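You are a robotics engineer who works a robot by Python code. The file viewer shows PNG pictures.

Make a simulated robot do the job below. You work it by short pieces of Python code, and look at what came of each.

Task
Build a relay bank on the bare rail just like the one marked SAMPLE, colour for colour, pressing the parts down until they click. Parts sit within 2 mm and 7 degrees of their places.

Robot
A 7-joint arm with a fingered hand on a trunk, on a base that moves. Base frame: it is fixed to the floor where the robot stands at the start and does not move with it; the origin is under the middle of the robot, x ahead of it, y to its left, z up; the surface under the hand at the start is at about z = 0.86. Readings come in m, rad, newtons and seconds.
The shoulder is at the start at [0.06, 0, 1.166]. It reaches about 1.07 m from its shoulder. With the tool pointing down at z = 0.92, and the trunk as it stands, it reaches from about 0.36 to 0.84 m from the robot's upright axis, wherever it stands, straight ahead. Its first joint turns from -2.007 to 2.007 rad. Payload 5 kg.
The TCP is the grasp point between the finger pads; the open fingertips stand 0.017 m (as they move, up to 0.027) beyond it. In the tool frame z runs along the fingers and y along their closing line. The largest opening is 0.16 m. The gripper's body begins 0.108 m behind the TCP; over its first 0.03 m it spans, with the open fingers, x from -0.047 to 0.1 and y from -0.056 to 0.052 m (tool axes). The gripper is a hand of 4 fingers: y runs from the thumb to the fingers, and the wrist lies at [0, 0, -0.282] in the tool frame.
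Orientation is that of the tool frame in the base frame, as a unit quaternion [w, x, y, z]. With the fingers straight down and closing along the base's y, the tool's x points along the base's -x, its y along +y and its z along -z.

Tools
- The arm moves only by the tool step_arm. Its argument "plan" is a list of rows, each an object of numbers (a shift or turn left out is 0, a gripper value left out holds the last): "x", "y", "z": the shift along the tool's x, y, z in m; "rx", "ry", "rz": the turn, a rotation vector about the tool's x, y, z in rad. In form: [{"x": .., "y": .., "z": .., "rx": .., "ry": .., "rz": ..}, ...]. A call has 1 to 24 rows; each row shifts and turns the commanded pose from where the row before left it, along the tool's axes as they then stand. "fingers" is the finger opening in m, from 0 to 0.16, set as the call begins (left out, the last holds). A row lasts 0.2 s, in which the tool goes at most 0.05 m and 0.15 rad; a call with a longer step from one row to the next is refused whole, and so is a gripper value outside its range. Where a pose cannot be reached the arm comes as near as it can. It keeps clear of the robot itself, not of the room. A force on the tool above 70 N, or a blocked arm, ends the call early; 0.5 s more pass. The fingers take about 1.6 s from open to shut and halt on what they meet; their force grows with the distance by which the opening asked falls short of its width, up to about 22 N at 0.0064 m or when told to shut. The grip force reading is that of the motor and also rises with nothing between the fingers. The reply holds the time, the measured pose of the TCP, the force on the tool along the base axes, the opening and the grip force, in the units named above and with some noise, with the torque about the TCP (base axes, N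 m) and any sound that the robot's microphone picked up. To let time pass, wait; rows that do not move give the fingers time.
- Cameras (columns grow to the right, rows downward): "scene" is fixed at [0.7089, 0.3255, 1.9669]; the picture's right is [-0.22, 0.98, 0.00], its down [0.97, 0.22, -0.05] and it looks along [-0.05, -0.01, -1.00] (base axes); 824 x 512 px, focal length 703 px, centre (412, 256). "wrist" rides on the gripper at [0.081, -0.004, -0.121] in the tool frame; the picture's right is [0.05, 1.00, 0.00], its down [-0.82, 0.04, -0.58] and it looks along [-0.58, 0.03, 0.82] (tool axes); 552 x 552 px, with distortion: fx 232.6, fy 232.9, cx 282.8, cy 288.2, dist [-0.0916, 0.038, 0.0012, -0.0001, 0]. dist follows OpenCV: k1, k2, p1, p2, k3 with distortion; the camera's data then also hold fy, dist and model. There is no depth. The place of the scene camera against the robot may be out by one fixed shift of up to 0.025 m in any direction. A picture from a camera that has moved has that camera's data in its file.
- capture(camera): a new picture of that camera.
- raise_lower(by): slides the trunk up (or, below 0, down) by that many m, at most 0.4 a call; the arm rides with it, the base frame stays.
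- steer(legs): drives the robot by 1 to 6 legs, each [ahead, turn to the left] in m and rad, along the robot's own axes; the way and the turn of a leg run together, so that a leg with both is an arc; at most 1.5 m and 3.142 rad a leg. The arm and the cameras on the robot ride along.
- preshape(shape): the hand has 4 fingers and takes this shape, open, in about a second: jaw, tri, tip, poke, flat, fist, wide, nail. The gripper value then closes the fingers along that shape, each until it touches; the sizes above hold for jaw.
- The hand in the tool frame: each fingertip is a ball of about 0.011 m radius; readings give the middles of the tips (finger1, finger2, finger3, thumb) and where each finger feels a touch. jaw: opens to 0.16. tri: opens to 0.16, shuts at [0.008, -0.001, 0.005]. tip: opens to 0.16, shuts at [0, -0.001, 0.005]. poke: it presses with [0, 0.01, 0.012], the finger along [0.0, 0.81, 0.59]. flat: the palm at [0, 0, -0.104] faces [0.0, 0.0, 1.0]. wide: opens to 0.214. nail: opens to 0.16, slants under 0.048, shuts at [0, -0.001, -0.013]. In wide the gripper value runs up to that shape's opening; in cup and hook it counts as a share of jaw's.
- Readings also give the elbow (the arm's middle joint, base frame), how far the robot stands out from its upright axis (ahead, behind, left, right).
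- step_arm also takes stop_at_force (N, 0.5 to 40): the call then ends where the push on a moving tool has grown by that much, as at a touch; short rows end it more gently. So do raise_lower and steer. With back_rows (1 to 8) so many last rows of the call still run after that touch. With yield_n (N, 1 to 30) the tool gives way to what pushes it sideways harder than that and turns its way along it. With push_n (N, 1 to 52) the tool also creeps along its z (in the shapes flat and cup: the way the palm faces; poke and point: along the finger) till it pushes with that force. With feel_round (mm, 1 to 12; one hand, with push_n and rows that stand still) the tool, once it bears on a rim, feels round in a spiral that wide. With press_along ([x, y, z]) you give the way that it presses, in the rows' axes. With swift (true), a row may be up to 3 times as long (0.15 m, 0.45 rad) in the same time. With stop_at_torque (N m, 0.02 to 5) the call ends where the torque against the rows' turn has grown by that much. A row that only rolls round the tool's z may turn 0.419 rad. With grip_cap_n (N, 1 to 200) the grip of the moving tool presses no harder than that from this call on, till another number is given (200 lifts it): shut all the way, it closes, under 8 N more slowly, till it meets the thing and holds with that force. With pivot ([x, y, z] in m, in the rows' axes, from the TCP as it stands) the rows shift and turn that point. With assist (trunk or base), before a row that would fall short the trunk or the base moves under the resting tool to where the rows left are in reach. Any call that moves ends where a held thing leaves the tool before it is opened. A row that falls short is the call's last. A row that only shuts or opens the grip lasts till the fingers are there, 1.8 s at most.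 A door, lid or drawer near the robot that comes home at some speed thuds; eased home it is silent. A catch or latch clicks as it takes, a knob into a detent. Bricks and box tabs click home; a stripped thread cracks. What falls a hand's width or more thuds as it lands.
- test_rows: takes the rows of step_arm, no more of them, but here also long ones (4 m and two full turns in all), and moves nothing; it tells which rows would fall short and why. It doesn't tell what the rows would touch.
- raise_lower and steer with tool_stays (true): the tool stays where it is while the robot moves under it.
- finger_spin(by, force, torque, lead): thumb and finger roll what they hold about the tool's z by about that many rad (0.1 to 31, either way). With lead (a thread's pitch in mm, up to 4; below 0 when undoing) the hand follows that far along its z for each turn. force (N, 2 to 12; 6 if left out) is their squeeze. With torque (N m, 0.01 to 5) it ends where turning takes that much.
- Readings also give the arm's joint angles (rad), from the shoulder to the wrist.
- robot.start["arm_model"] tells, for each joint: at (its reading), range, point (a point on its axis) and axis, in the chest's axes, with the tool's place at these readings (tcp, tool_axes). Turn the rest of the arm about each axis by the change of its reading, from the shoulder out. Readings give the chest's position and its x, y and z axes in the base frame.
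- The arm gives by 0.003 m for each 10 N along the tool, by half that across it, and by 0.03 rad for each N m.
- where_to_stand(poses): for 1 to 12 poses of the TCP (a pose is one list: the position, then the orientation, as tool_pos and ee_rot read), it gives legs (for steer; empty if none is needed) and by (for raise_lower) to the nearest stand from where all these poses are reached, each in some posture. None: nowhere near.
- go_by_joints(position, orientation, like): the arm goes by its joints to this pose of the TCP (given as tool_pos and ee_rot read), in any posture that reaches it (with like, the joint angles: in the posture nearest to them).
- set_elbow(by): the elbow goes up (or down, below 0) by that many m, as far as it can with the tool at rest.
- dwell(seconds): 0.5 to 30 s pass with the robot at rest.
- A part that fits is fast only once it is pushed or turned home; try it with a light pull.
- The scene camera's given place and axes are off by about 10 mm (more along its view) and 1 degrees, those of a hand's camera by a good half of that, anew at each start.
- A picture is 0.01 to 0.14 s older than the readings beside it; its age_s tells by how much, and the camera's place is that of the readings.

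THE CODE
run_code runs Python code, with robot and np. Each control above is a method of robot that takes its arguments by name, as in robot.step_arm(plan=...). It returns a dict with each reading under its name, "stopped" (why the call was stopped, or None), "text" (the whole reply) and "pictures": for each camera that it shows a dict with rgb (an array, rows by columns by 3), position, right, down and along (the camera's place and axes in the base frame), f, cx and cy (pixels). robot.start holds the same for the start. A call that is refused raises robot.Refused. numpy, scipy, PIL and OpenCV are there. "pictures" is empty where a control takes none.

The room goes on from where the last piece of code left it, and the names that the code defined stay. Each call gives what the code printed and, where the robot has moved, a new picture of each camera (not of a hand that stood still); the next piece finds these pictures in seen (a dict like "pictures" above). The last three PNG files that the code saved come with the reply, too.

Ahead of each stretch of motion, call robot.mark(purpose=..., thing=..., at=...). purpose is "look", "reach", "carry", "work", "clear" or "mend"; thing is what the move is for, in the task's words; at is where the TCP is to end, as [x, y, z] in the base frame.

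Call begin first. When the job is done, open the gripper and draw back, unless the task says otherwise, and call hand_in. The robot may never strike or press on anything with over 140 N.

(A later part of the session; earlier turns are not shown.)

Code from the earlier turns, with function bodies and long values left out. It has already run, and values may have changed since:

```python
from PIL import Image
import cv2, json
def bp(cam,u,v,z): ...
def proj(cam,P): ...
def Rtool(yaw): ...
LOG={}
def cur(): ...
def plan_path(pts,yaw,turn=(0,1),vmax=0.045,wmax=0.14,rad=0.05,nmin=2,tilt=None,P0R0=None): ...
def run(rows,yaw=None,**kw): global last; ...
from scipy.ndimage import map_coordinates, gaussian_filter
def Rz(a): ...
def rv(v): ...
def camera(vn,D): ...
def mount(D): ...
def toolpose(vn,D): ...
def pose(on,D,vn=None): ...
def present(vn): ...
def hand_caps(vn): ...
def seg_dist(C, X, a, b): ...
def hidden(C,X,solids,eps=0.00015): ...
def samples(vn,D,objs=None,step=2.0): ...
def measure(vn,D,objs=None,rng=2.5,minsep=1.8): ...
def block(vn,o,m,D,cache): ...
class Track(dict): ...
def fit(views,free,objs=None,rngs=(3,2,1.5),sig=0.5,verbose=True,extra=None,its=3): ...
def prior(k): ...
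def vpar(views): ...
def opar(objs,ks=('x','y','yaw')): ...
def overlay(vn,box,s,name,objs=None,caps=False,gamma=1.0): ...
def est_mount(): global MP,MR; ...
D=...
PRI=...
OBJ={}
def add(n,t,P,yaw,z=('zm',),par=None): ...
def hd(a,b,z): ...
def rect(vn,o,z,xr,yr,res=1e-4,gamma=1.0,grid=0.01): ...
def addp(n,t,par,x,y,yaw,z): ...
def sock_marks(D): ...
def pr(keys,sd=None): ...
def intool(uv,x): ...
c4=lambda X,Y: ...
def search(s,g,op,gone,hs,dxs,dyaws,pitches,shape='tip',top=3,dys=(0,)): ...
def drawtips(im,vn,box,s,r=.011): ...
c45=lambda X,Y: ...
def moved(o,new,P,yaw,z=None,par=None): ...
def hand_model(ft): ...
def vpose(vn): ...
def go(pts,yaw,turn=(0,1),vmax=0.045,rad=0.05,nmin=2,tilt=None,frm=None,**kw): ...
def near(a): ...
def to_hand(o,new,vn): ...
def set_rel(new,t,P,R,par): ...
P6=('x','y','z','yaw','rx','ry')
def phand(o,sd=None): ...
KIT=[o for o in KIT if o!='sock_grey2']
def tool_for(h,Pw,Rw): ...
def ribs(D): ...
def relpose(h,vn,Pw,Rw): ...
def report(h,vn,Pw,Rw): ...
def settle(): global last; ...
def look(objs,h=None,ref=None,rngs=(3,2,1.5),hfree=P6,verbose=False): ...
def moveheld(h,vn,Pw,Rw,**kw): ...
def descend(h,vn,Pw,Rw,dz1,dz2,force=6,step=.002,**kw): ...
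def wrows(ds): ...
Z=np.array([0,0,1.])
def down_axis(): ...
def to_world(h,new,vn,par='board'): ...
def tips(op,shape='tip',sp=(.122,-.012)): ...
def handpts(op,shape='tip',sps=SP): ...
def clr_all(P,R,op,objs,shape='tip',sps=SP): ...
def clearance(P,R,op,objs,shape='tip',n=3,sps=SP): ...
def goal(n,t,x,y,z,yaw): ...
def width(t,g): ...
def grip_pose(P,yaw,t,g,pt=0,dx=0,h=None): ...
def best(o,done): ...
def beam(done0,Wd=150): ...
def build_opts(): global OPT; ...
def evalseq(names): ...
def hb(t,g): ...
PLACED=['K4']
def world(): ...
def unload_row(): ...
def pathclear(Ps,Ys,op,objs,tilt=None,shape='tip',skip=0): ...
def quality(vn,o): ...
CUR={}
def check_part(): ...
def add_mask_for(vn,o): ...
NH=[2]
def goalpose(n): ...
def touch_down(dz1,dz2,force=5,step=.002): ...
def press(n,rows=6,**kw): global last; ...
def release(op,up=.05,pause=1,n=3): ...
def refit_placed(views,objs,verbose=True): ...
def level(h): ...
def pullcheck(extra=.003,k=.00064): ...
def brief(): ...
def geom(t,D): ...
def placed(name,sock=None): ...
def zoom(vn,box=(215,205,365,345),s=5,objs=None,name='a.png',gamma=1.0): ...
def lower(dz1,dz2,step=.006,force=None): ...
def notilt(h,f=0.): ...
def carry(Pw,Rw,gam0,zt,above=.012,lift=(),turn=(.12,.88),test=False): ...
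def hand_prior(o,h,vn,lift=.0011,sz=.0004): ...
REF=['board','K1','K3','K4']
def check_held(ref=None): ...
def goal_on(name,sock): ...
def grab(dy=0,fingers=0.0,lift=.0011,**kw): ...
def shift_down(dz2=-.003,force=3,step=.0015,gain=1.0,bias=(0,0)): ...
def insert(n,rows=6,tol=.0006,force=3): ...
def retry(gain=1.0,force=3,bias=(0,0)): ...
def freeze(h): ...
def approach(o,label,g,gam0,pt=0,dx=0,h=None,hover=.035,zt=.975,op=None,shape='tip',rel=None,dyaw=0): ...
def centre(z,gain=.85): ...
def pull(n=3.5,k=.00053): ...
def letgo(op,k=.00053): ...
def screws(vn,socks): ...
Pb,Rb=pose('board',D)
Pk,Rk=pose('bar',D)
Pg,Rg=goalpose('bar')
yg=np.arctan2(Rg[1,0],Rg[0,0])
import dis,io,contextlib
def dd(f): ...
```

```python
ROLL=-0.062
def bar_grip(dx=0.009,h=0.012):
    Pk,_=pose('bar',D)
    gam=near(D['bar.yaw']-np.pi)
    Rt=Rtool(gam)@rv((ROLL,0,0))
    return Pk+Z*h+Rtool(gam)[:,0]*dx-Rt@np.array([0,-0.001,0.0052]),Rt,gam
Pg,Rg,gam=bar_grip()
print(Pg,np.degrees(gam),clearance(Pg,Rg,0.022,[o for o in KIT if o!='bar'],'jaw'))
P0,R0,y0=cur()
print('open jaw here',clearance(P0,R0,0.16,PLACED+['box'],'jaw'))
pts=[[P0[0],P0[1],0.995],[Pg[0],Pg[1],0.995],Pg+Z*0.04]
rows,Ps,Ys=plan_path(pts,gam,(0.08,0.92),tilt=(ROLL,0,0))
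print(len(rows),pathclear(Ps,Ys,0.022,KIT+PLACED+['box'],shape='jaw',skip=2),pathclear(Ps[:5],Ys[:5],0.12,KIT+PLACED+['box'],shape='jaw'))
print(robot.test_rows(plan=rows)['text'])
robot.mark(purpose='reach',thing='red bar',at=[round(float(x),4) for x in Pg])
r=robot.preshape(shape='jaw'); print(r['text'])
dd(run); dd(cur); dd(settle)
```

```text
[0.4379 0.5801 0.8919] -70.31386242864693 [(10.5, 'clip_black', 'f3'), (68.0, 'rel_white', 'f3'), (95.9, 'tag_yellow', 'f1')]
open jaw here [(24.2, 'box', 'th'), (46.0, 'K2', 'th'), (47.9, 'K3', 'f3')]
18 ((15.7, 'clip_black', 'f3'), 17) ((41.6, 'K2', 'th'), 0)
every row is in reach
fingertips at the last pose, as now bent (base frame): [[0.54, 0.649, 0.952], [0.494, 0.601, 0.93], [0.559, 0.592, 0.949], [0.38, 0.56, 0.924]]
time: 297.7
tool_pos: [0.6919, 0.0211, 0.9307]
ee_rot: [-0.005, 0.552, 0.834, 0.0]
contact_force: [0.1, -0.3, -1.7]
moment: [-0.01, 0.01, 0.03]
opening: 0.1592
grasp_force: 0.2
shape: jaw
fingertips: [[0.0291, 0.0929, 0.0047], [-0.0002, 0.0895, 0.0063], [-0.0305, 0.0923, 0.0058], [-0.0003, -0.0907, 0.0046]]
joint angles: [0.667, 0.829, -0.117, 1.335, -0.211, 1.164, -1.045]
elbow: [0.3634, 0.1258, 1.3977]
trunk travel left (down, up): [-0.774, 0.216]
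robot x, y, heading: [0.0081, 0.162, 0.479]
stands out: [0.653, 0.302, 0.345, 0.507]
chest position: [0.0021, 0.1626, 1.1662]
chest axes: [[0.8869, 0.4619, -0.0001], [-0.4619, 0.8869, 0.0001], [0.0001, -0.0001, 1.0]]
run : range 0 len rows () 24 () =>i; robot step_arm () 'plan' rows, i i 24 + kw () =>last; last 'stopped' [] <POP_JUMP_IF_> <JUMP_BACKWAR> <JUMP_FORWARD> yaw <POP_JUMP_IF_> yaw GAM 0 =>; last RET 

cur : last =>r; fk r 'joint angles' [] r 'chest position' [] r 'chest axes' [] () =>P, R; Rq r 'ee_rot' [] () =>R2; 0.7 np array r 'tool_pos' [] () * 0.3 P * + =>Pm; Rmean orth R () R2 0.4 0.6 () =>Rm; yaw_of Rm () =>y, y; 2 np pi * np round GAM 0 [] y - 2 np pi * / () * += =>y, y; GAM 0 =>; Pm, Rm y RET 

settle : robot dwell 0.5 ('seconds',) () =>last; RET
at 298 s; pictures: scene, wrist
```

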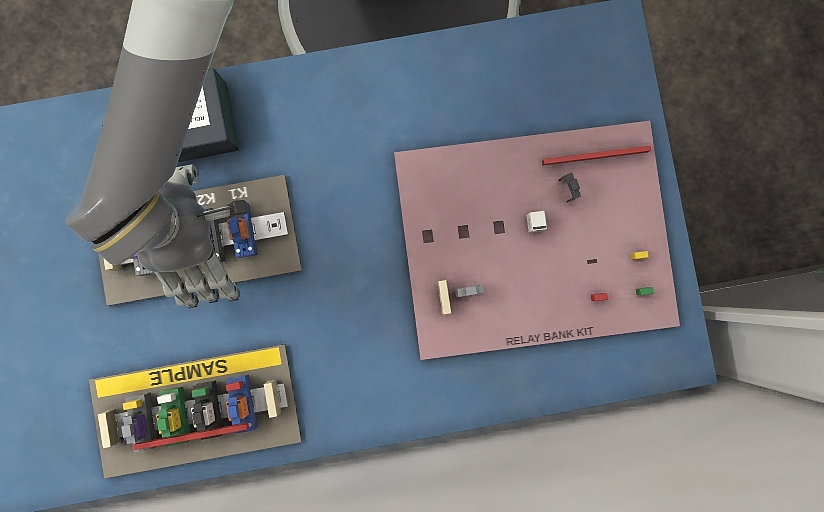

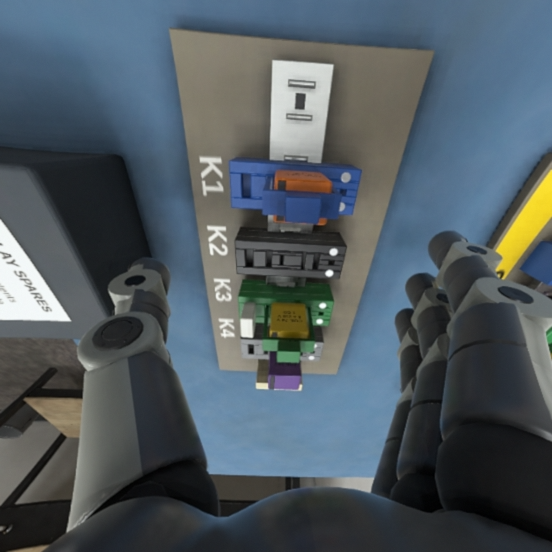

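```python
last=r
P0,R0,y0=cur()
pts=[[P0[0],P0[1],0.998],[Pg[0],Pg[1],0.998],Pg+Z*0.04]
rows,Ps,Ys=plan_path(pts,gam,(0.08,0.92),tilt=(ROLL,0,0))
print(np.round(Ps[:6],3))
CUR.update(o='bar',label='red bar',g=-180,pt=0,dx=0.009,h=0.012,gam=gam,op=0.022,t='bar',shape='jaw')
run(rows,gam,fingers=0.022); brief(); settle()
print(check_part())
zoom(CUR['vn'],box=(200,60,380,420),s=3,objs=KIT,name='a.png')
```

```text
[[0.692 0.021 0.947]
 [0.689 0.027 0.982]
 [0.673 0.063 0.998]
 [0.655 0.103 0.998]
 [0.637 0.143 0.998]
 [0.618 0.183 0.998]]
t 301.8 P [0.438  0.5807 0.9316] yaw -69.96 tilt [-0.0583 -0.0002] F [-0.3, -0.2, -0.9]  M [0.02, 0.0, -0.03] op 0.0212 g 0.0 
w82 view corr [-0.63 -0.6   0.62  1.3  -1.01  0.44]
bar moved [-0.08  0.03  0.  ] -0.02 quality (306, 0.36, 0.4) tips [[0.0294, 0.0206, 0.0069], [0.0004, 0.0225, 0.0055], [-0.0303, 0.0218, 0.007], [-0.0006, -0.0242, 0.0035]]
False
at 302 s; pictures: scene, wrist, a.png
```

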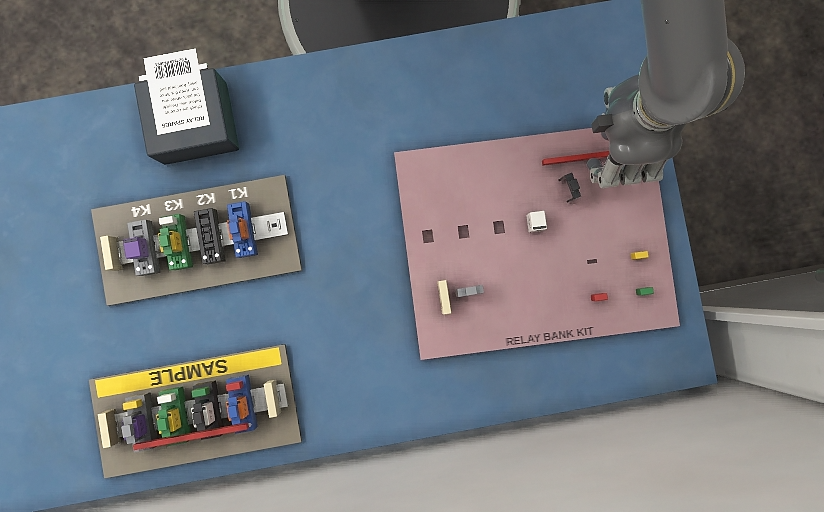

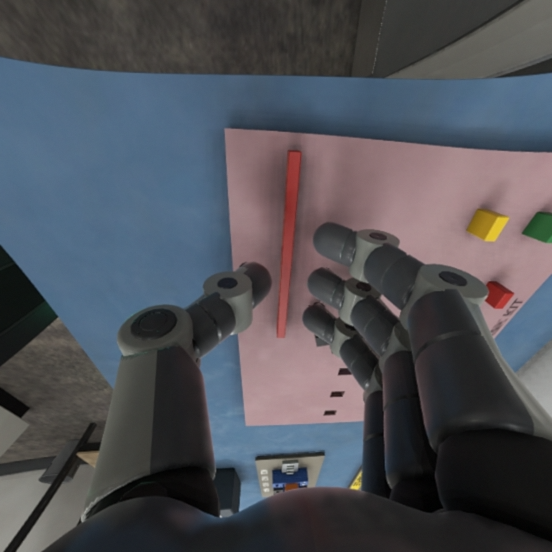

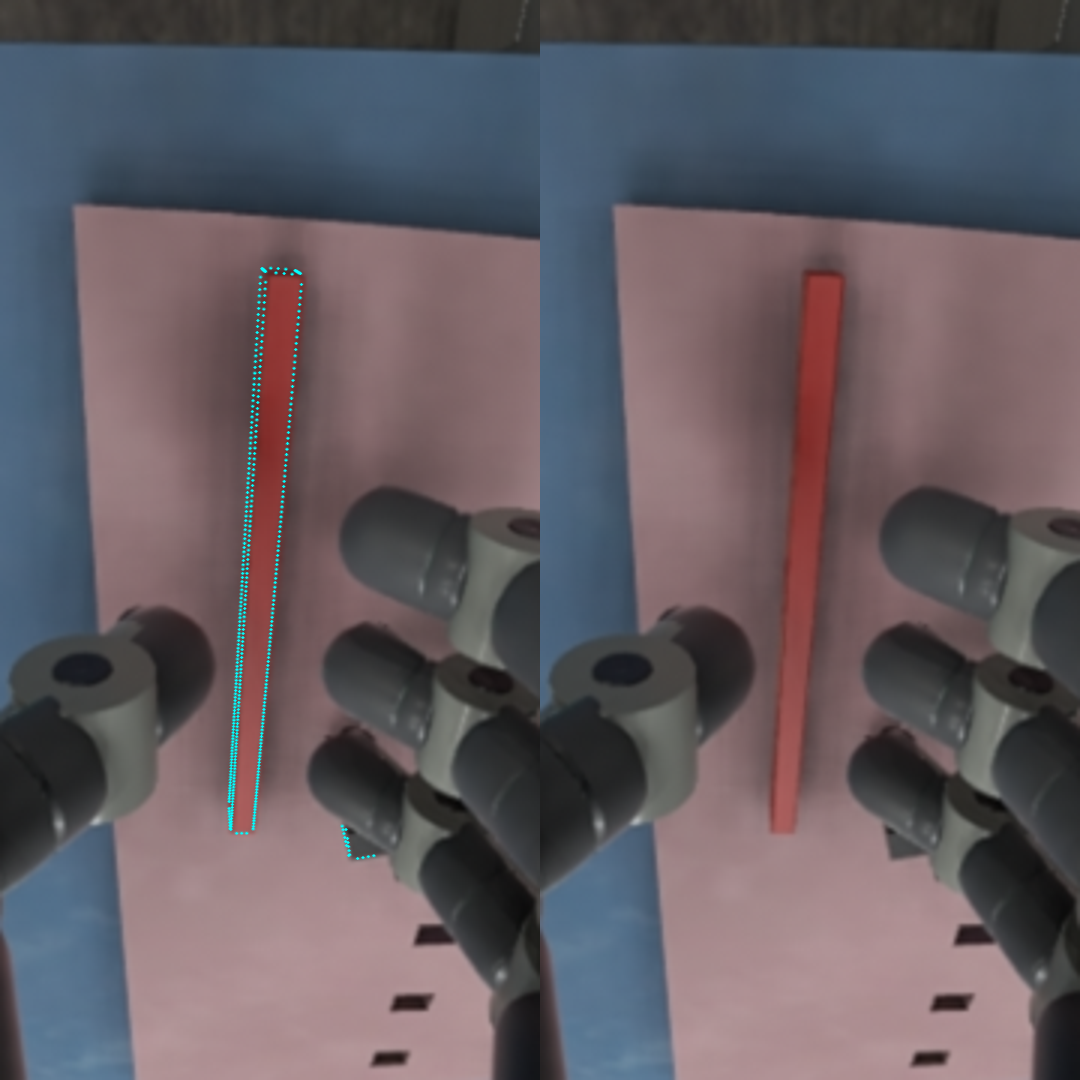

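```python
ROLL=-0.066
Pg,Rg,gam=bar_grip()
P0=vpose(CUR['vn'])[0]
go([[Pg[0],Pg[1],Pg[2]+(P0[2]-Pg[2])*0.6],Pg],gam,frm=CUR['vn'],vmax=0.011,rad=0.006,tilt=(ROLL,0,0),stop_at_force=4)
brief()
if not last['stopped']:
    run([{}],fingers=0.0); brief(); print(last['fingertips'])
    KIT.remove('bar')
    vn=look(KIT+['mat'])
    h='h%d'%NH[0]; NH[0]+=1
    hand_prior('bar',h,vn,0.0005)
    LOG[vn]['objs'].append(h); CUR['h_']=h; CUR['vn']=vn
    phand(h)
    sd=fit([vn],opar([h],P6),[h],(2.5,1.5,1.2),verbose=False); phand(h,sd); print(quality(vn,h))
    zoom(vn,box=(200,40,380,400),s=3,objs=KIT+[h],name='a.png')
```

```text
t 304.9 P [0.4398 0.5799 0.8941] yaw -70.49 tilt [-0.0661 -0.0014] F [0.1, 0.7, 1.1]  M [0.02, 0.03, -0.01] op 0.0212 g 0.2 STOP stopped in row 6: the force on the tool changed by as much as was aske
    ['touch: [-, -, -, [0.0004, -0.0269, 0.0193]]']
t 304.9 P [0.4398 0.5799 0.8941] yaw -70.49 tilt [-0.0661 -0.0014] F [0.1, 0.7, 1.1]  M [0.02, 0.03, -0.01] op 0.0212 g 0.2 STOP stopped in row 6: the force on the tool changed by as much as was aske
    ['touch: [-, -, -, [0.0004, -0.0269, 0.0193]]']
at 305 s; pictures: scene, wrist
```

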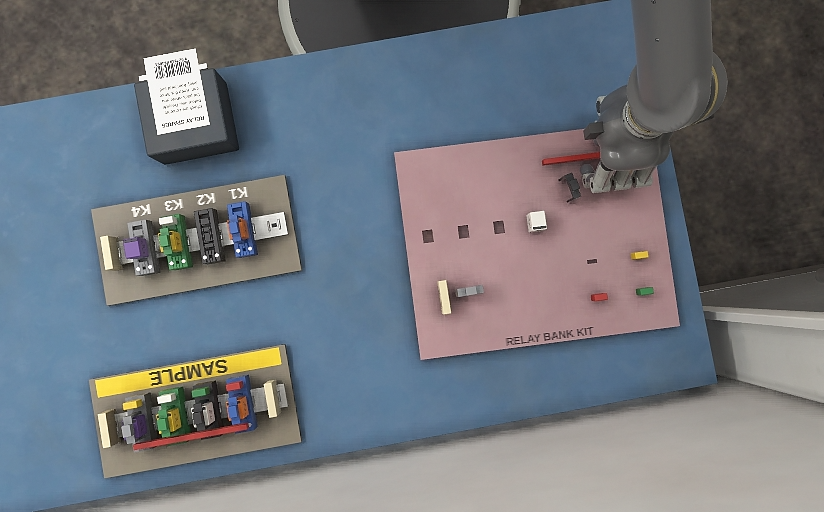

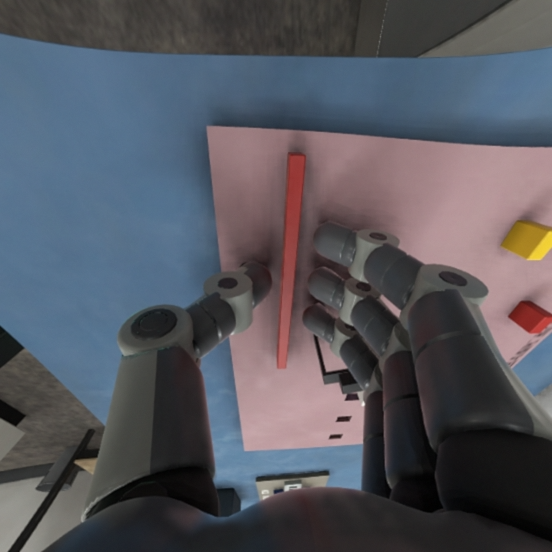

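```python
vn=look(KIT+['mat'])
Pt,Rt_=toolpose(vn,D)[:2]
Pk,Rk=pose('bar',D)
print(Pt, 'bar in tool',Rt_.T@(Pk-Pt))
for t in last['fingertips']: print(np.round(Rk.T@(Pt+Rt_@np.array(t)-Pk)*1000,1))
print(np.round(Rk.T@(Pt+Rt_@np.array([0.0004,-0.0269,0.0193])-Pk)*1000,1))
zoom(vn,box=(215,200,375,380),s=5,objs=KIT,name='a.png',gamma=0.6)
```

```text
w83 view corr [-1.24 -0.86  0.7   0.41 -0.75  0.46]
[0.4377 0.5806 0.8933] bar in tool [-0.0095 -0.002   0.0185]
[ 38.8 -21.9  13. ]
[  9.8 -23.6  14.6]
[-20.9 -22.9  13.1]
[ 8.9 23.1 13.5]
[ 9.9 24.8 -2.5]
at 305 s; pictures: a.png
```

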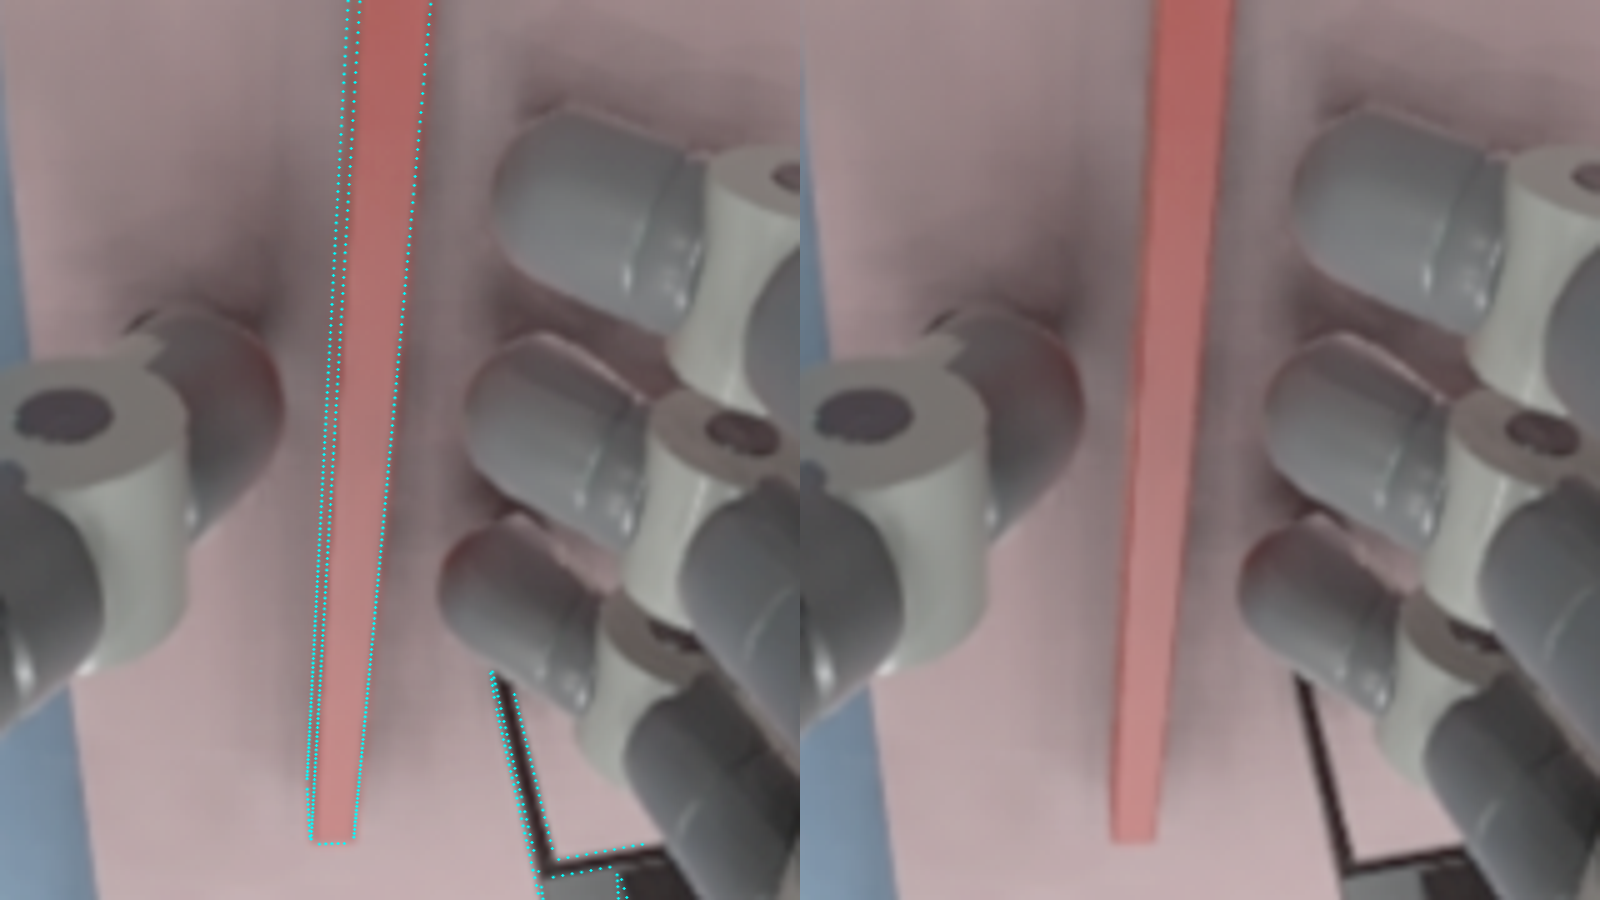

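```python
run(wrows([Z*0.0006]),fingers=0.0); brief()
if last['opening']>0.011 or last['grasp_force']<10:
    run([{}],fingers=0.0); brief()
print(last['fingertips'])
KIT.remove('bar')
vn=look(KIT+['mat'])
h='h%d'%NH[0]; NH[0]+=1
hand_prior('bar',h,vn,0.0003)
LOG[vn]['objs'].append(h); CUR['h_']=h; CUR['vn']=vn
phand(h)
sd=fit([vn],opar([h],P6),[h],(2.5,1.5,1.2),verbose=False); phand(h,sd); print(quality(vn,h))
zoom(vn,box=(215,130,375,390),s=4,objs=KIT+[h],name='a.png')
```

```text
t 306.2 P [0.4398 0.5799 0.8938] yaw -70.52 tilt [-0.0664 -0.0012] F [0.2, -0.2, -0.7]  M [0.02, 0.04, 0.01] op 0.003 g 22.1 
    ['touch: [[0.0296, 0.0024, 0.0063], [-0.0004, 0.0017, 0.0065], [-0.0298, 0.0017, 0.0062], [0.0005, -0.0058, 0.0066]]']
[[0.0305, 0.0102, 0.0068], [-0.0002, 0.0113, 0.0058], [-0.0302, 0.0117, 0.0066], [0.0006, -0.0148, 0.004]]
w84 view corr [-1.42 -0.77  0.73  0.65 -0.5   0.17]
h12 {'x': 9.43, 'y': -1.47, 'z': -17.92, 'yaw': -179.87, 'rx': 3.82, 'ry': -0.04} 
h12 {'x': 9.38, 'y': -2.54, 'z': -18.01, 'yaw': -179.68, 'rx': 3.91, 'ry': -0.03} [0.15, 0.18, 0.37, 0.06, 0.81, 0.32]
(318, 0.49, 0.35)
at 306 s; pictures: scene, wrist, a.png
```

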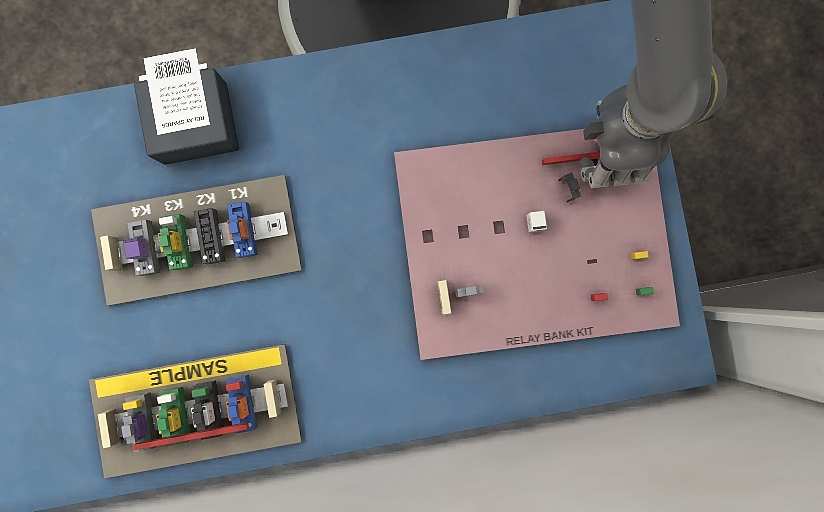

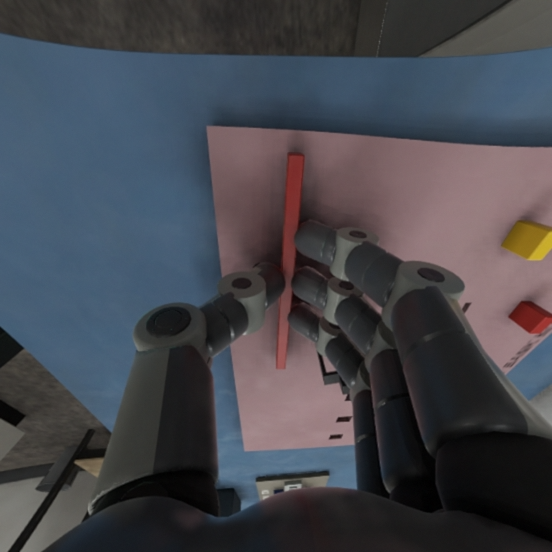

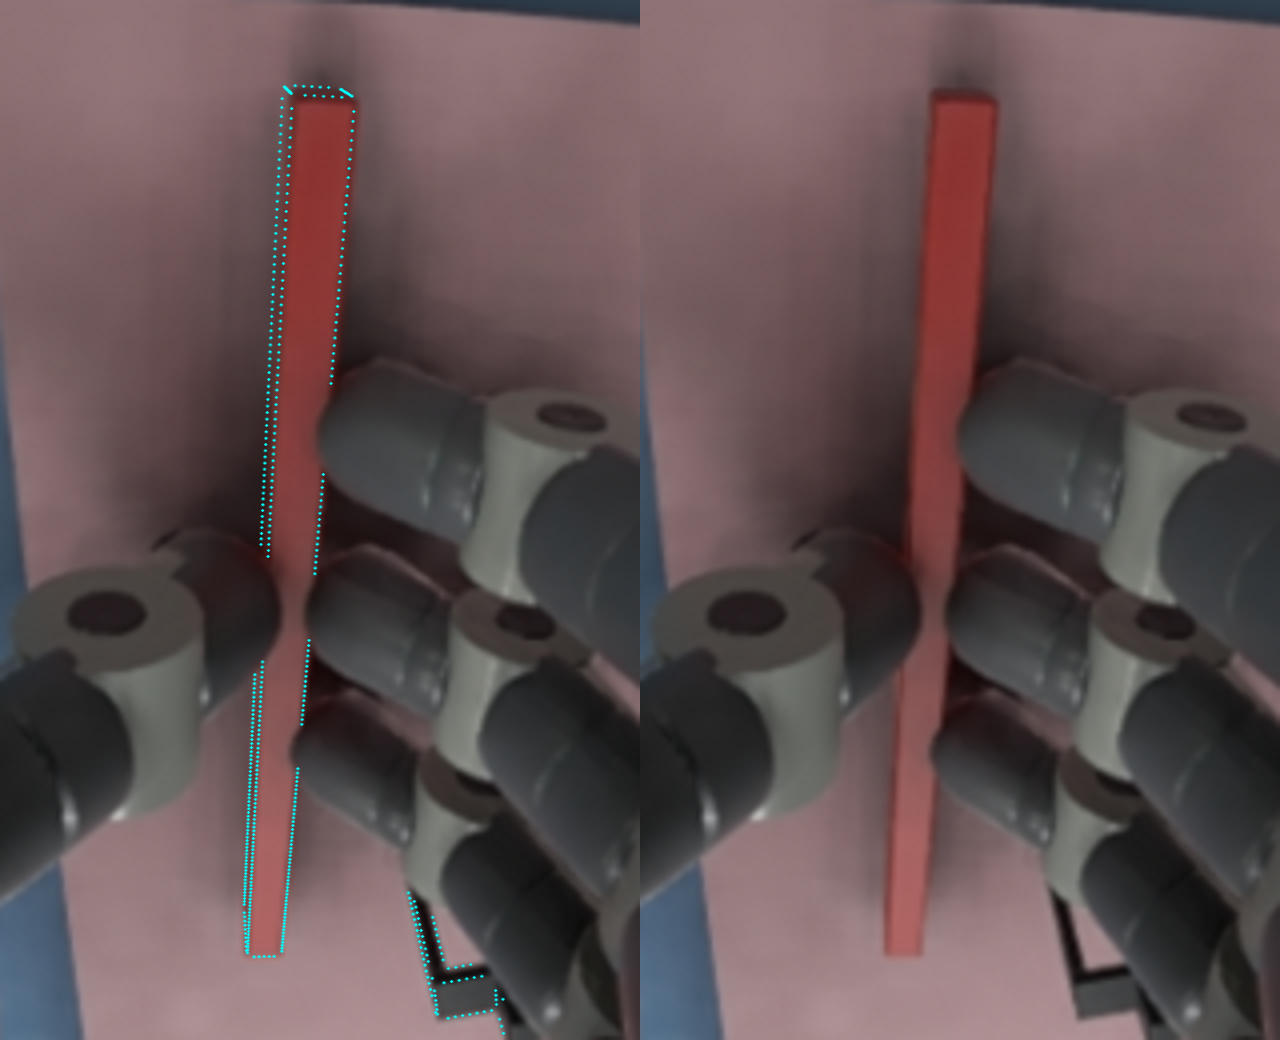

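```python
D['G_bar.x']=0.0312; D['G_bar.yaw']=np.pi/2+0.0027
Pw,Rw=goalpose('bar')
CUR['g']=0
carry(Pw,Rw,-67,1.005,above=0.04,lift=(.003,.006,.010),test=True)
carry(Pw,Rw,-67,1.005,above=0.04,lift=(.003,.006,.010))
zoom(CUR['vn'],box=(200,110,390,400),s=4,objs=PLACED+[CUR['h_']],name='a.png',gamma=0.7)
```

```text
rows 19 path clearance ((14.7, 'clip_black', 'f3'), 0)
every row is in reach
fingertips at the last pose, as now bent (base frame): [[0.723, 0.052, 0.952], [0.735, 0.025, 0.953], [0.746, -0.003, 0.952], [0.711, 0.015, 0.953]]
t 311.1 P [0.7242 0.0196 0.9567] yaw -67.71 tilt [-0.0724 -0.003 ] F [0.4, -0.1, -1.1]  M [-0.04, 0.0, 0.0] op 0.0031 g 22.2 
    ['touch: [[0.0298, 0.0033, 0.0068], [-0.0004, 0.0034, 0.0062], [-0.0304, 0.0024, 0.0058], [-0.0009, -0.0051, 0.0055]]']
h12 {'x': 9.78, 'y': -1.88, 'z': -17.91, 'yaw': -179.59, 'rx': 2.11, 'ry': -0.33} [0.16, 0.14, 0.37, 0.05, 0.62, 0.32]
w85 view corr [-1.73  0.31  1.37 -0.17 -0.67 -1.92]
quality (310, 0.52, 0.51)
offset mm [-0.93  1.1  40.29] deg [-1.95 -0.02 -0.05]
rows 4 path clearance ((18.0, 'C3', 'th'), 3)
t 313.5 P [0.7246 0.023  0.9557] yaw -67.42 tilt [-0.0388  0.0021] F [-0.2, -0.2, -0.7]  M [0.02, 0.02, 0.03] op 0.0031 g 21.5 
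    ['touch: [[0.0301, 0.0033, 0.0057], [-0.0002, 0.0033, 0.0057], [-0.0301, 0.003, 0.0063], [-0.0002, -0.0048, 0.0063]]']
h12 {'x': 9.37, 'y': -1.76, 'z': -17.97, 'yaw': -179.64, 'rx': 1.67, 'ry': -0.05} [0.13, 0.13, 0.37, 0.05, 0.6, 0.32]
w86 view corr [-0.51  0.94  1.29 -1.66  0.52 -1.05]
quality (312, 0.62, 0.39)
offset mm [ 2.82  1.04 38.49] deg [-0.47 -0.04  0.18]
at 314 s; pictures: scene, wrist, a.png
```

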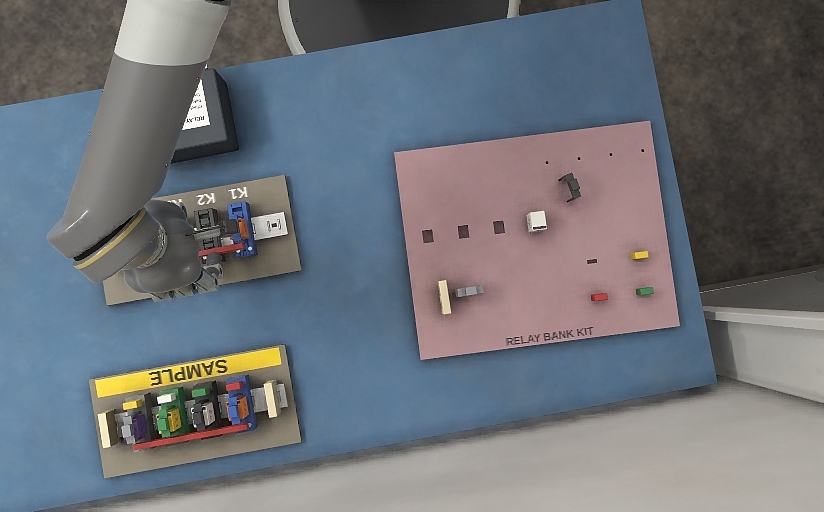

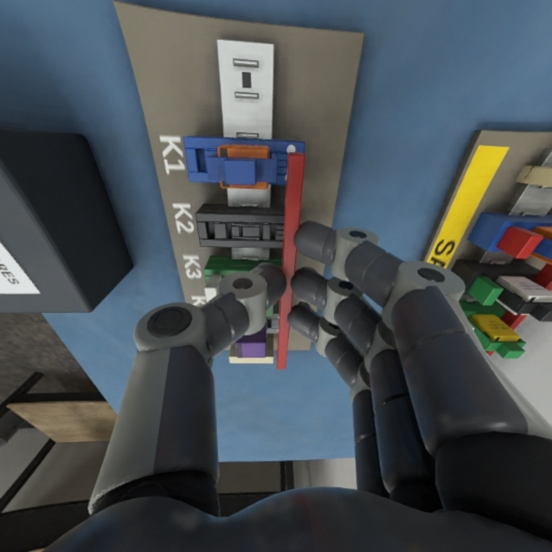

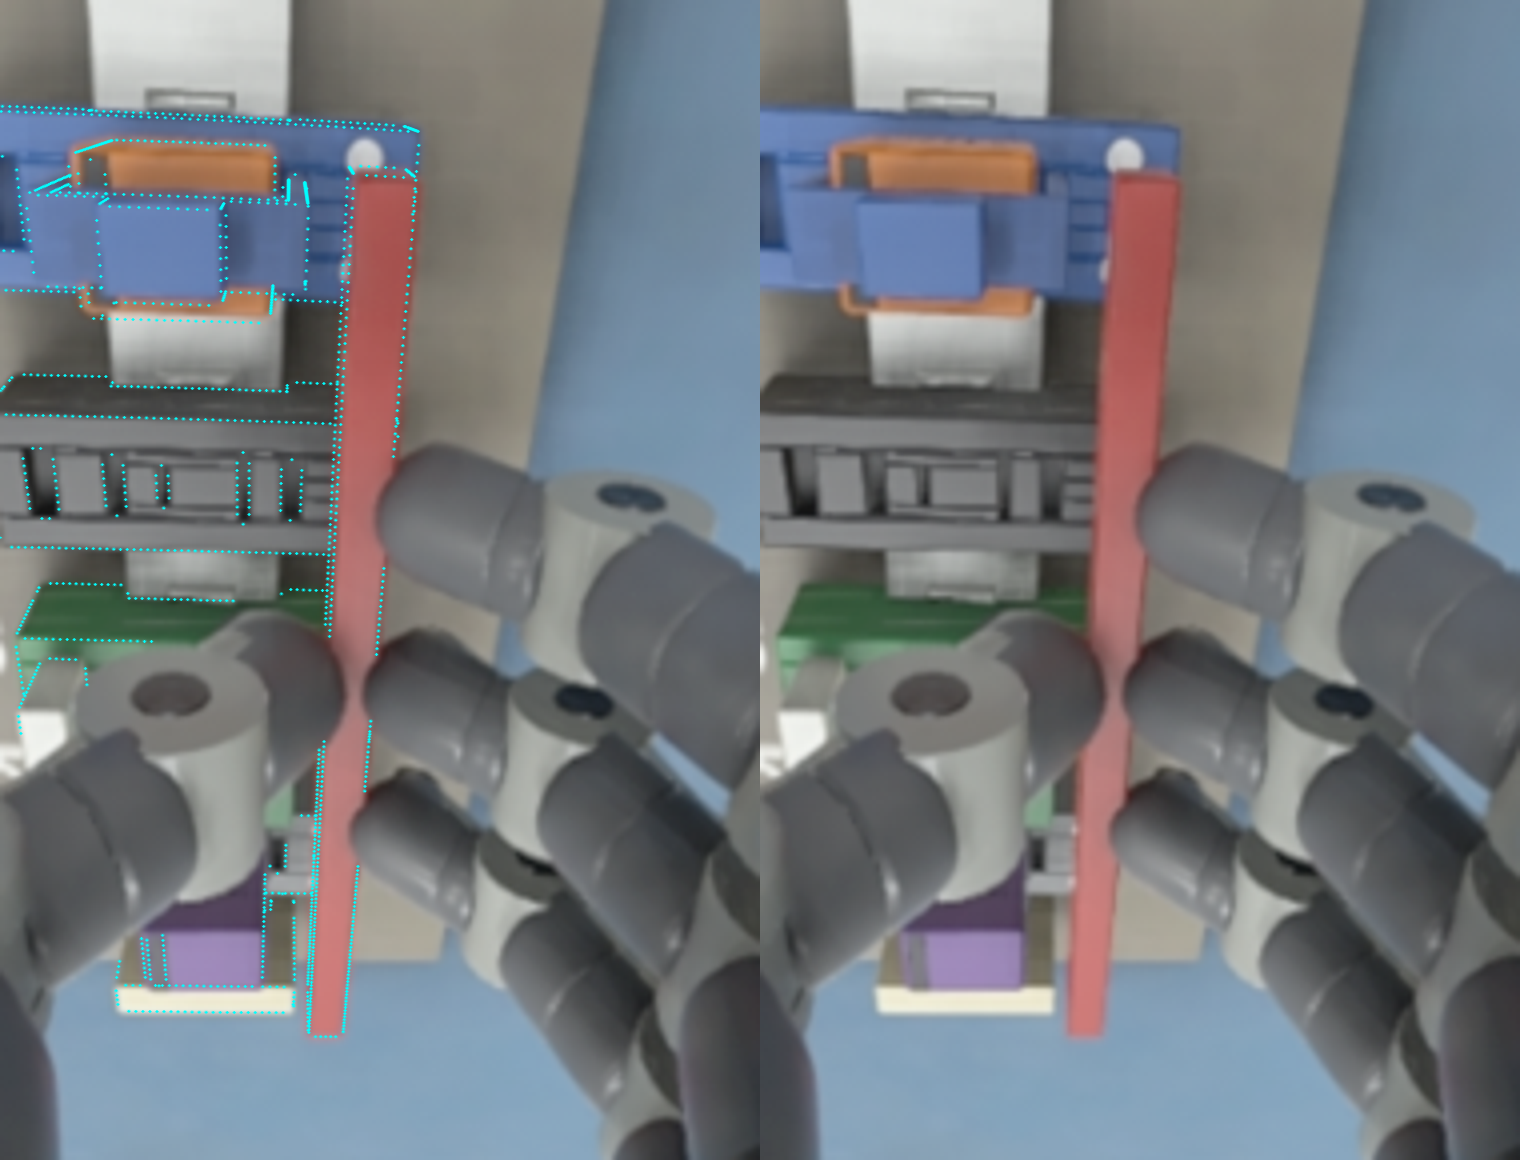

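```python
def avg_touch(n=80):
    T_=[];F_=[]
    for i in range(n):
        r=robot.capture(camera='wrist')
        if 'touch' not in r: print(r.keys()); break
        T_.append([t if isinstance(t,(list,tuple)) else [np.nan]*3 for t in r['touch']]);F_.append(r['fingertips'])
    T_=np.array(T_,float);F_=np.array(F_,float)
    return T_,F_
r=robot.capture(camera='wrist'); print(r['text']); print(r.get('touch'))
```

```text
taken
None
at 314 s; pictures: none, as the robot has not moved
```

```python
import matplotlib
```

```text
Traceback (most recent call last):
  File "code112", line 1, in <module>
    import matplotlib
ModuleNotFoundError: No module named 'matplotlib'
at 314 s; pictures: none, as the robot has not moved
```

```python
def prof(vn,hn,x0,x1,usev=None):
    cam=camera(vn,D); Pp,Rp=pose(hn,D,vn)
    im=LOG[vn]['rgb'].astype(float)
    ys=np.arange(-8,8.01,0.5)*1e-3
    out=[]
    for x in np.linspace(x0,x1,40):
        pts=Pp+(Rp@np.c_[np.full(len(ys),x),ys,np.full(len(ys),D['bH'])].T).T
        uv=proj(cam,pts)
        out.append([map_coordinates(im[...,c],[uv[:,1],uv[:,0]],order=3) for c in range(3)])
    return ys,np.mean(out,0)
Pp,Rp=pose('h12',D,'w86'); print(Rb.T@Rp[:,0])
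np.set_printoptions(linewidth=250)
for vn,hn,x0,x1 in [('w83','bar',0.055,0.08),('w84','h12',0.055,0.08),('w85','h12',0.05,0.06),('w86','h12',0.05,0.06),('w86','h12',-0.08,-0.07)]:
    ys,p_=prof(vn,hn,x0,x1)
    print(vn,hn); print(np.round(ys*1000,1)); print(np.round(p_).astype(int))
ims=[cv2.resize(np.clip(LOG[v]['rgb'][140:180,275:315],0,255).astype(np.uint8),None,fx=12,fy=12,interpolation=cv2.INTER_CUBIC) for v in ['w83','w84','w85','w86']]
Image.fromarray(np.hstack(ims)).save('a.png')
```

```text
[-0.0059  1.      0.0008]
w83 bar
[-8.  -7.5 -7.  -6.5 -6.  -5.5 -5.  -4.5 -4.  -3.5 -3.  -2.5 -2.  -1.5 -1.  -0.5  0.   0.5  1.   1.5  2.   2.5  3.   3.5  4.   4.5  5.   5.5  6.   6.5  7.   7.5  8. ]
[[102 100  97  95  93  92  94  98 105 124 137 138 137 137 137 136 136 136 136 136 136 136 131 119 107  98 100 102 101 101 103 105 107]
 [ 83  81  78  76  75  73  70  60  47  51  55  54  53  53  52  52  52  52  52  52  52  53  51  50  55  61  72  79  80  81  82  84  85]
 [ 85  83  80  78  77  75  71  60  46  49  53  51  51  50  50  50  49  49  49  49  49  50  48  46  51  59  72  81  82  83  84  86  87]]
w84 h12
[-8.  -7.5 -7.  -6.5 -6.  -5.5 -5.  -4.5 -4.  -3.5 -3.  -2.5 -2.  -1.5 -1.  -0.5  0.   0.5  1.   1.5  2.   2.5  3.   3.5  4.   4.5  5.   5.5  6.   6.5  7.   7.5  8. ]
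[[ 86  84  82  80  79  78  79  86  95 117 137 141 140 140 140 140 140 139 140 140 140 141 138 123 108  98  94  91  92  94  96  98  99]
 [ 69  67  66  64  64  62  59  54  45  47  56  56  55  55  54  54  54  53  53  53  54  54  54  49  52  61  68  71  72  74  76  77  78]
 [ 70  69  67  66  65  64  60  54  44  45  53  54  53  52  52  52  51  51  51  51  51  51  51  46  50  61  69  72  74  76  78  79  80]]
w85 h12
[-8.  -7.5 -7.  -6.5 -6.  -5.5 -5.  -4.5 -4.  -3.5 -3.  -2.5 -2.  -1.5 -1.  -0.5  0.   0.5  1.   1.5  2.   2.5  3.   3.5  4.   4.5  5.   5.5  6.   6.5  7.   7.5  8. ]
[[ 87  86  83  82  81  82  87  96 111 134 146 149 150 150 151 151 151 152 153 154 154 154 146 128 113  92  63  43  37  38  38  39  40]
 [ 83  81  79  78  77  74  69  58  50  55  59  59  59  60  61  61  62  63  64  64  64  65  65  63  71  72  56  41  37  38  38  39  40]
 [ 74  72  70  69  67  65  61  52  46  52  56  56  57  57  58  59  59  60  61  61  61  62  62  61  69  70  55  40  36  37  38  39  40]]
w86 h12
[-8.  -7.5 -7.  -6.5 -6.  -5.5 -5.  -4.5 -4.  -3.5 -3.  -2.5 -2.  -1.5 -1.  -0.5  0.   0.5  1.   1.5  2.   2.5  3.   3.5  4.   4.5  5.   5.5  6.   6.5  7.   7.5  8. ]
[[ 83  81  79  77  76  78  83  94 113 138 151 153 154 154 155 155 155 155 156 157 157 158 152 135 104  69  49  44  43  42  42  42  42]
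 [ 78  76  74  73  72  69  65  56  52  59  63  63  63  63  64  64  64  64  65  65  65  66  66  63  55  43  39  42  42  42  42  41  41]
 [ 69  68  66  64  63  61  57  50  48  56  61  60  60  60  61  61  61  62  62  62  62  63  63  60  52  41  37  40  40  40  40  40  39]]
w86 h12
[-8.  -7.5 -7.  -6.5 -6.  -5.5 -5.  -4.5 -4.  -3.5 -3.  -2.5 -2.  -1.5 -1.  -0.5  0.   0.5  1.   1.5  2.   2.5  3.   3.5  4.   4.5  5.   5.5  6.   6.5  7.   7.5  8. ]
[[ 99  99  99  99 101 104 111 121 132 144 158 171 181 185 186 187 188 188 188 188 187 183 174 160 147 137 127 117 111 112 122 139 156]
 [131 131 131 131 130 129 125 119 109  99  92  91  91  90  90  90  90  91  91  91  91  90  89  88  95 109 120 126 129 133 142 156 171]
 [159 160 160 159 158 156 150 140 126 110  98  93  90  88  88  88  88  88  88  88  89  89  89  93 105 123 138 147 150 151 155 165 175]]
at 314 s; pictures: a.png
```

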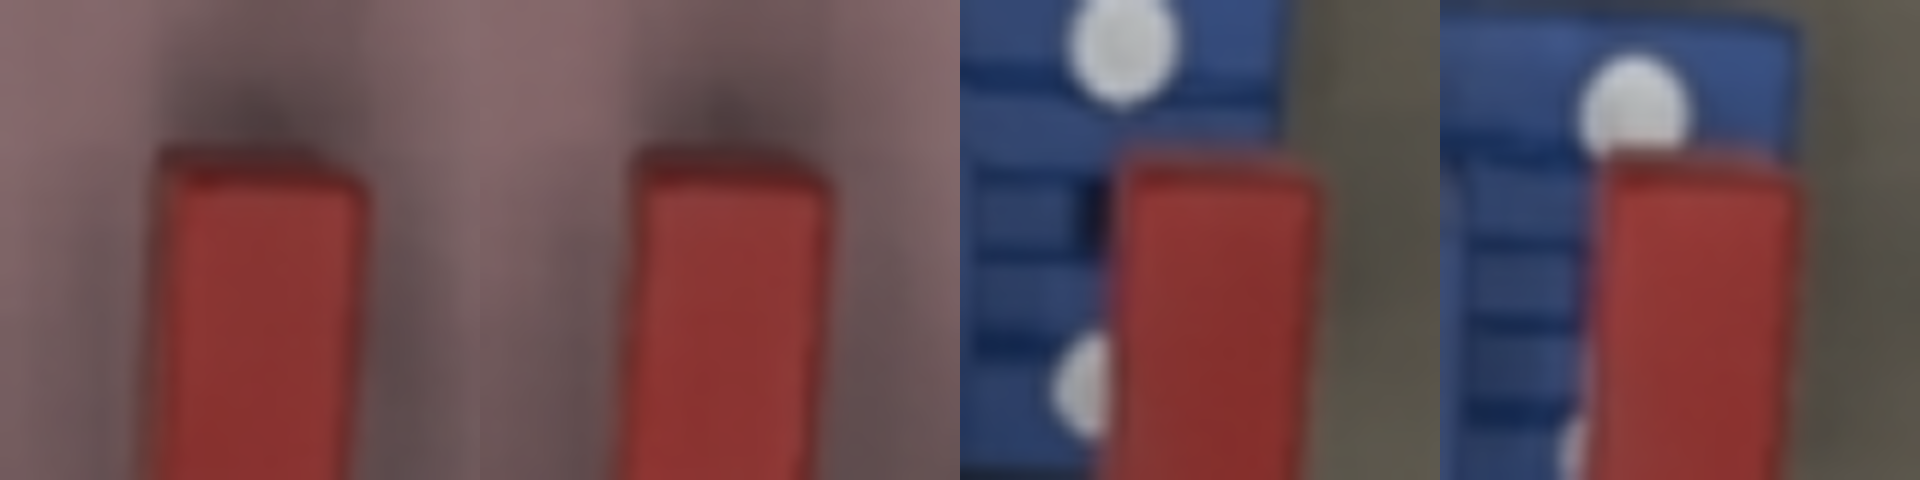

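```python
_geom_full=geom
FLAT=[True]
def geom(t,D):
    g_=_geom_full(t,D)
    if t=='bar' and FLAT[0]:
        b=g_[0][0]
        return ([[[b[0][0],b[0][1],b[1][2]-0.0002],b[1]]],[])
    return g_
h='h12'
def topc(h,vn):
    Pp,Rp=pose(h,D,vn); Pt,Rt_=toolpose(vn,D)[:2]
    return Rt_.T@(Pp+Rp[:,2]*D['bH']-Pt)*1000
print(topc(h,'w86'))
D[h+'.rx']=np.radians(2.7); PRI[h+'.rx']=(np.radians(2.7),0.0005)
D[h+'.y']-=0.00025
print(topc(h,'w86'))
for vn in ['w85','w86']:
    sd=fit([vn],opar([h],P6),[h],(2.5,1.5,1.2),verbose=False); phand(h,sd); print(quality(vn,h),topc(h,vn))
    report(h,vn,Pw,Rw)
print({k:v for k,v in PRI.items() if k.startswith('h12')})
dd(lower); dd(centre); dd(shift_down); dd(freeze); dd(retry); dd(look)
```

```text
[-9.3819 -1.3594  4.3328]
[-9.3803 -1.365   4.3422]
h12 {'x': 9.43, 'y': -2.01, 'z': -17.92, 'yaw': -179.87, 'rx': 2.7, 'ry': -0.04} [0.8, 10.0, 0.4, 1.15, 0.03, 1.15]
(0, 0, 9) [-9.4408 -1.365   4.295 ]
offset mm [-0.58  1.22 40.28] deg [-1.36  0.25 -0.34]
h12 {'x': 9.43, 'y': -2.01, 'z': -17.92, 'yaw': -179.87, 'rx': 2.7, 'ry': -0.04} [0.8, 10.0, 0.4, 1.15, 0.03, 1.15]
(0, 0, 9) [-9.4408 -1.365   4.295 ]
offset mm [ 2.76  1.29 38.53] deg [ 0.55 -0.04 -0.04]
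{'h12.z': (-0.01791803482028156, 0.0004), 'h12.x': (0.0094323142842863, 0.0008), 'h12.yaw': (-3.1393201890108124, 0.02), 'h12.rx': (np.float64(0.0471238898038469), 0.0005), 'h12.ry': (-0.0007304215845032102, 0.02)}
lower : CUR =>c; tool_for c 'h_' [] c 'Pw' [] c 'Rw' [] () =>Pt, y; =>tl; near y () =>y; vpose c 'vn' [] () =>P0, R0; =>y0; Rtool y () rv tl () @ =>R1; P0, Pt Z dz1 * + P0 - 0.5 * + Pt Z dz1 * + =>Ps, R0; rv Rot from_matrix R0 T R1 @ () as_rotvec () 0.5 * () @ R1 =>Rs; int np ceil dz1, dz2 - step / () () =>n; range 1 n 1 + () =>k, Ps; append Pt Z dz1, dz2 dz1 - k * n / + * + () Rs append R1 () <JUMP_BACKWAR> run rows_from P0, R0 Ps, Rs () y force <POP_JUMP_IF_> 'stop_at_force' force <JUMP_FORWARD> () brief () settle () check_held () RET 

centre : CUR =>c; relpose c 'h_' [] c 'vn' [] c 'Pw' [] c 'Rw' [] () =>d, e; c 'Rw' [] d 0 [] d 1 [] 0 @ gain * Z z, d 2 [] - * + =>m; wrows m 0.6 * m 0.4 * m 0 * m 0 * () =>rows; abs e 2 [] () 0.008 <POP_JUMP_IF_> cur () 1 [] T Z e 2 [] * @ =>t, rows; 0 [] update float t 0 [] () float t 1 [] () float t 2 [] () ('rx', 'ry', 'rz') () run rows 3 ('stop_at_force',) () brief () check_held () RET 

shift_down : CUR =>c; relpose c 'h_' [] c 'vn' [] c 'Pw' [] c 'Rw' [] () =>d, e; d np r_ bias 0 [] - =>d; robot mark 'work' c 'label' [] cur () 0 [] c 'Rw' [] d @ - x =>x; round float x () 4 () <JUMP_BACKWAR> =>x; ('purpose', 'thing', 'at') () c 'Rw' [] d 0 [] d 1 [] 0 @ gain * =>side; int np ceil d 2 [] dz2 - step / () () =>n; wrows side Z 0.0003 * - Z 0.0007 * Z step * n * + () =>rows; abs e 2 [] () 0.008 <POP_JUMP_IF_> cur () 1 [] =>R, R; T Z e 2 [] * @ =>t, rows; 0 [] update float t 0 [] () float t 1 [] () float t 2 [] () ('rx', 'ry', 'rz') () run rows, force ('stop_at_force',) () 'snap' last 'text' [] c 'snap' =>; brief () check_held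 () RET =>x; 

freeze : dict 0.0002 0.0003 0.005 0.005 0.006 ('x', 'z', 'rx', 'ry', 'yaw') () items () =>k, s; D h '.' + k + [] s PRI h '.' + k + =>; <JUMP_BACKWAR> RET 

retry : CUR =>c; relpose c 'h_' [] c 'vn' [] c 'Pw' [] c 'Rw' [] () =>d, e; d np r_ bias 0 [] - =>d, c; 'Rw' [] d 0 [] d 1 [] 0 @ gain * =>side; run wrows side 0.5 * Z 0.001 * + side 0.5 * Z 0.0007 * Z 0.0015 * 8 * + () force ('stop_at_force',) () 'snap' last 'text' [] c 'snap' =>; brief () check_held () RET 

look : 'w%d' NV 0 [] % =>vn; NV 0 [] 1 += =>; snap vn () list objs () h <POP_JUMP_IF_> h <JUMP_FORWARD> + LOG vn [] 'objs' =>; fit vn vpar vn () ref <POP_JUMP_IF_> objs rngs, verbose ('objs', 'rngs', 'verbose') () =>sd; h <POP_JUMP_IF_> fit vn opar h hfree () h rngs, verbose ('objs', 'rngs', 'verbose') () =>sd; phand h, sd () print vn 'view corr' np round vpar vn () k =>k; D k [] 1000.0 * <JUMP_BACKWAR> =>k; 2 () () vn RET =>k;
at 314 s; pictures: none, as the robot has not moved
```

```python
geom=_geom_full
D[h+'.yaw']=np.radians(-179.64); D[h+'.x']=0.00938
for vn in ['w85','w86']:
    sd=fit([vn],opar([h],P6),[h],(2.5,1.5,1.2),verbose=False); phand(h,sd); print(quality(vn,h),topc(h,vn))
    report(h,vn,Pw,Rw)
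zoom('w86',box=(265,135,325,215),s=12,objs=[h],name='a.png')
zoom('w86',box=(255,320,315,380),s=12,objs=[h],name='b.png')
```

```text
h12 {'x': 9.94, 'y': -2.08, 'z': -17.84, 'yaw': -179.49, 'rx': 2.7, 'ry': -0.48} [0.15, 0.05, 0.36, 0.05, 0.03, 0.3]
(311, 0.59, 0.39) [-10.0442  -1.4413   4.2214]
offset mm [-1.08  1.31 40.35] deg [-1.36 -0.17  0.06]
h12 {'x': 9.29, 'y': -2.02, 'z': -17.93, 'yaw': -179.59, 'rx': 2.7, 'ry': -0.04} [0.14, 0.05, 0.36, 0.05, 0.03, 0.3]
(312, 0.61, 0.39) [-9.2983 -1.3763  4.3109]
offset mm [ 2.89  1.3  38.51] deg [ 0.55 -0.02  0.24]
at 314 s; pictures: a.png, b.png
```

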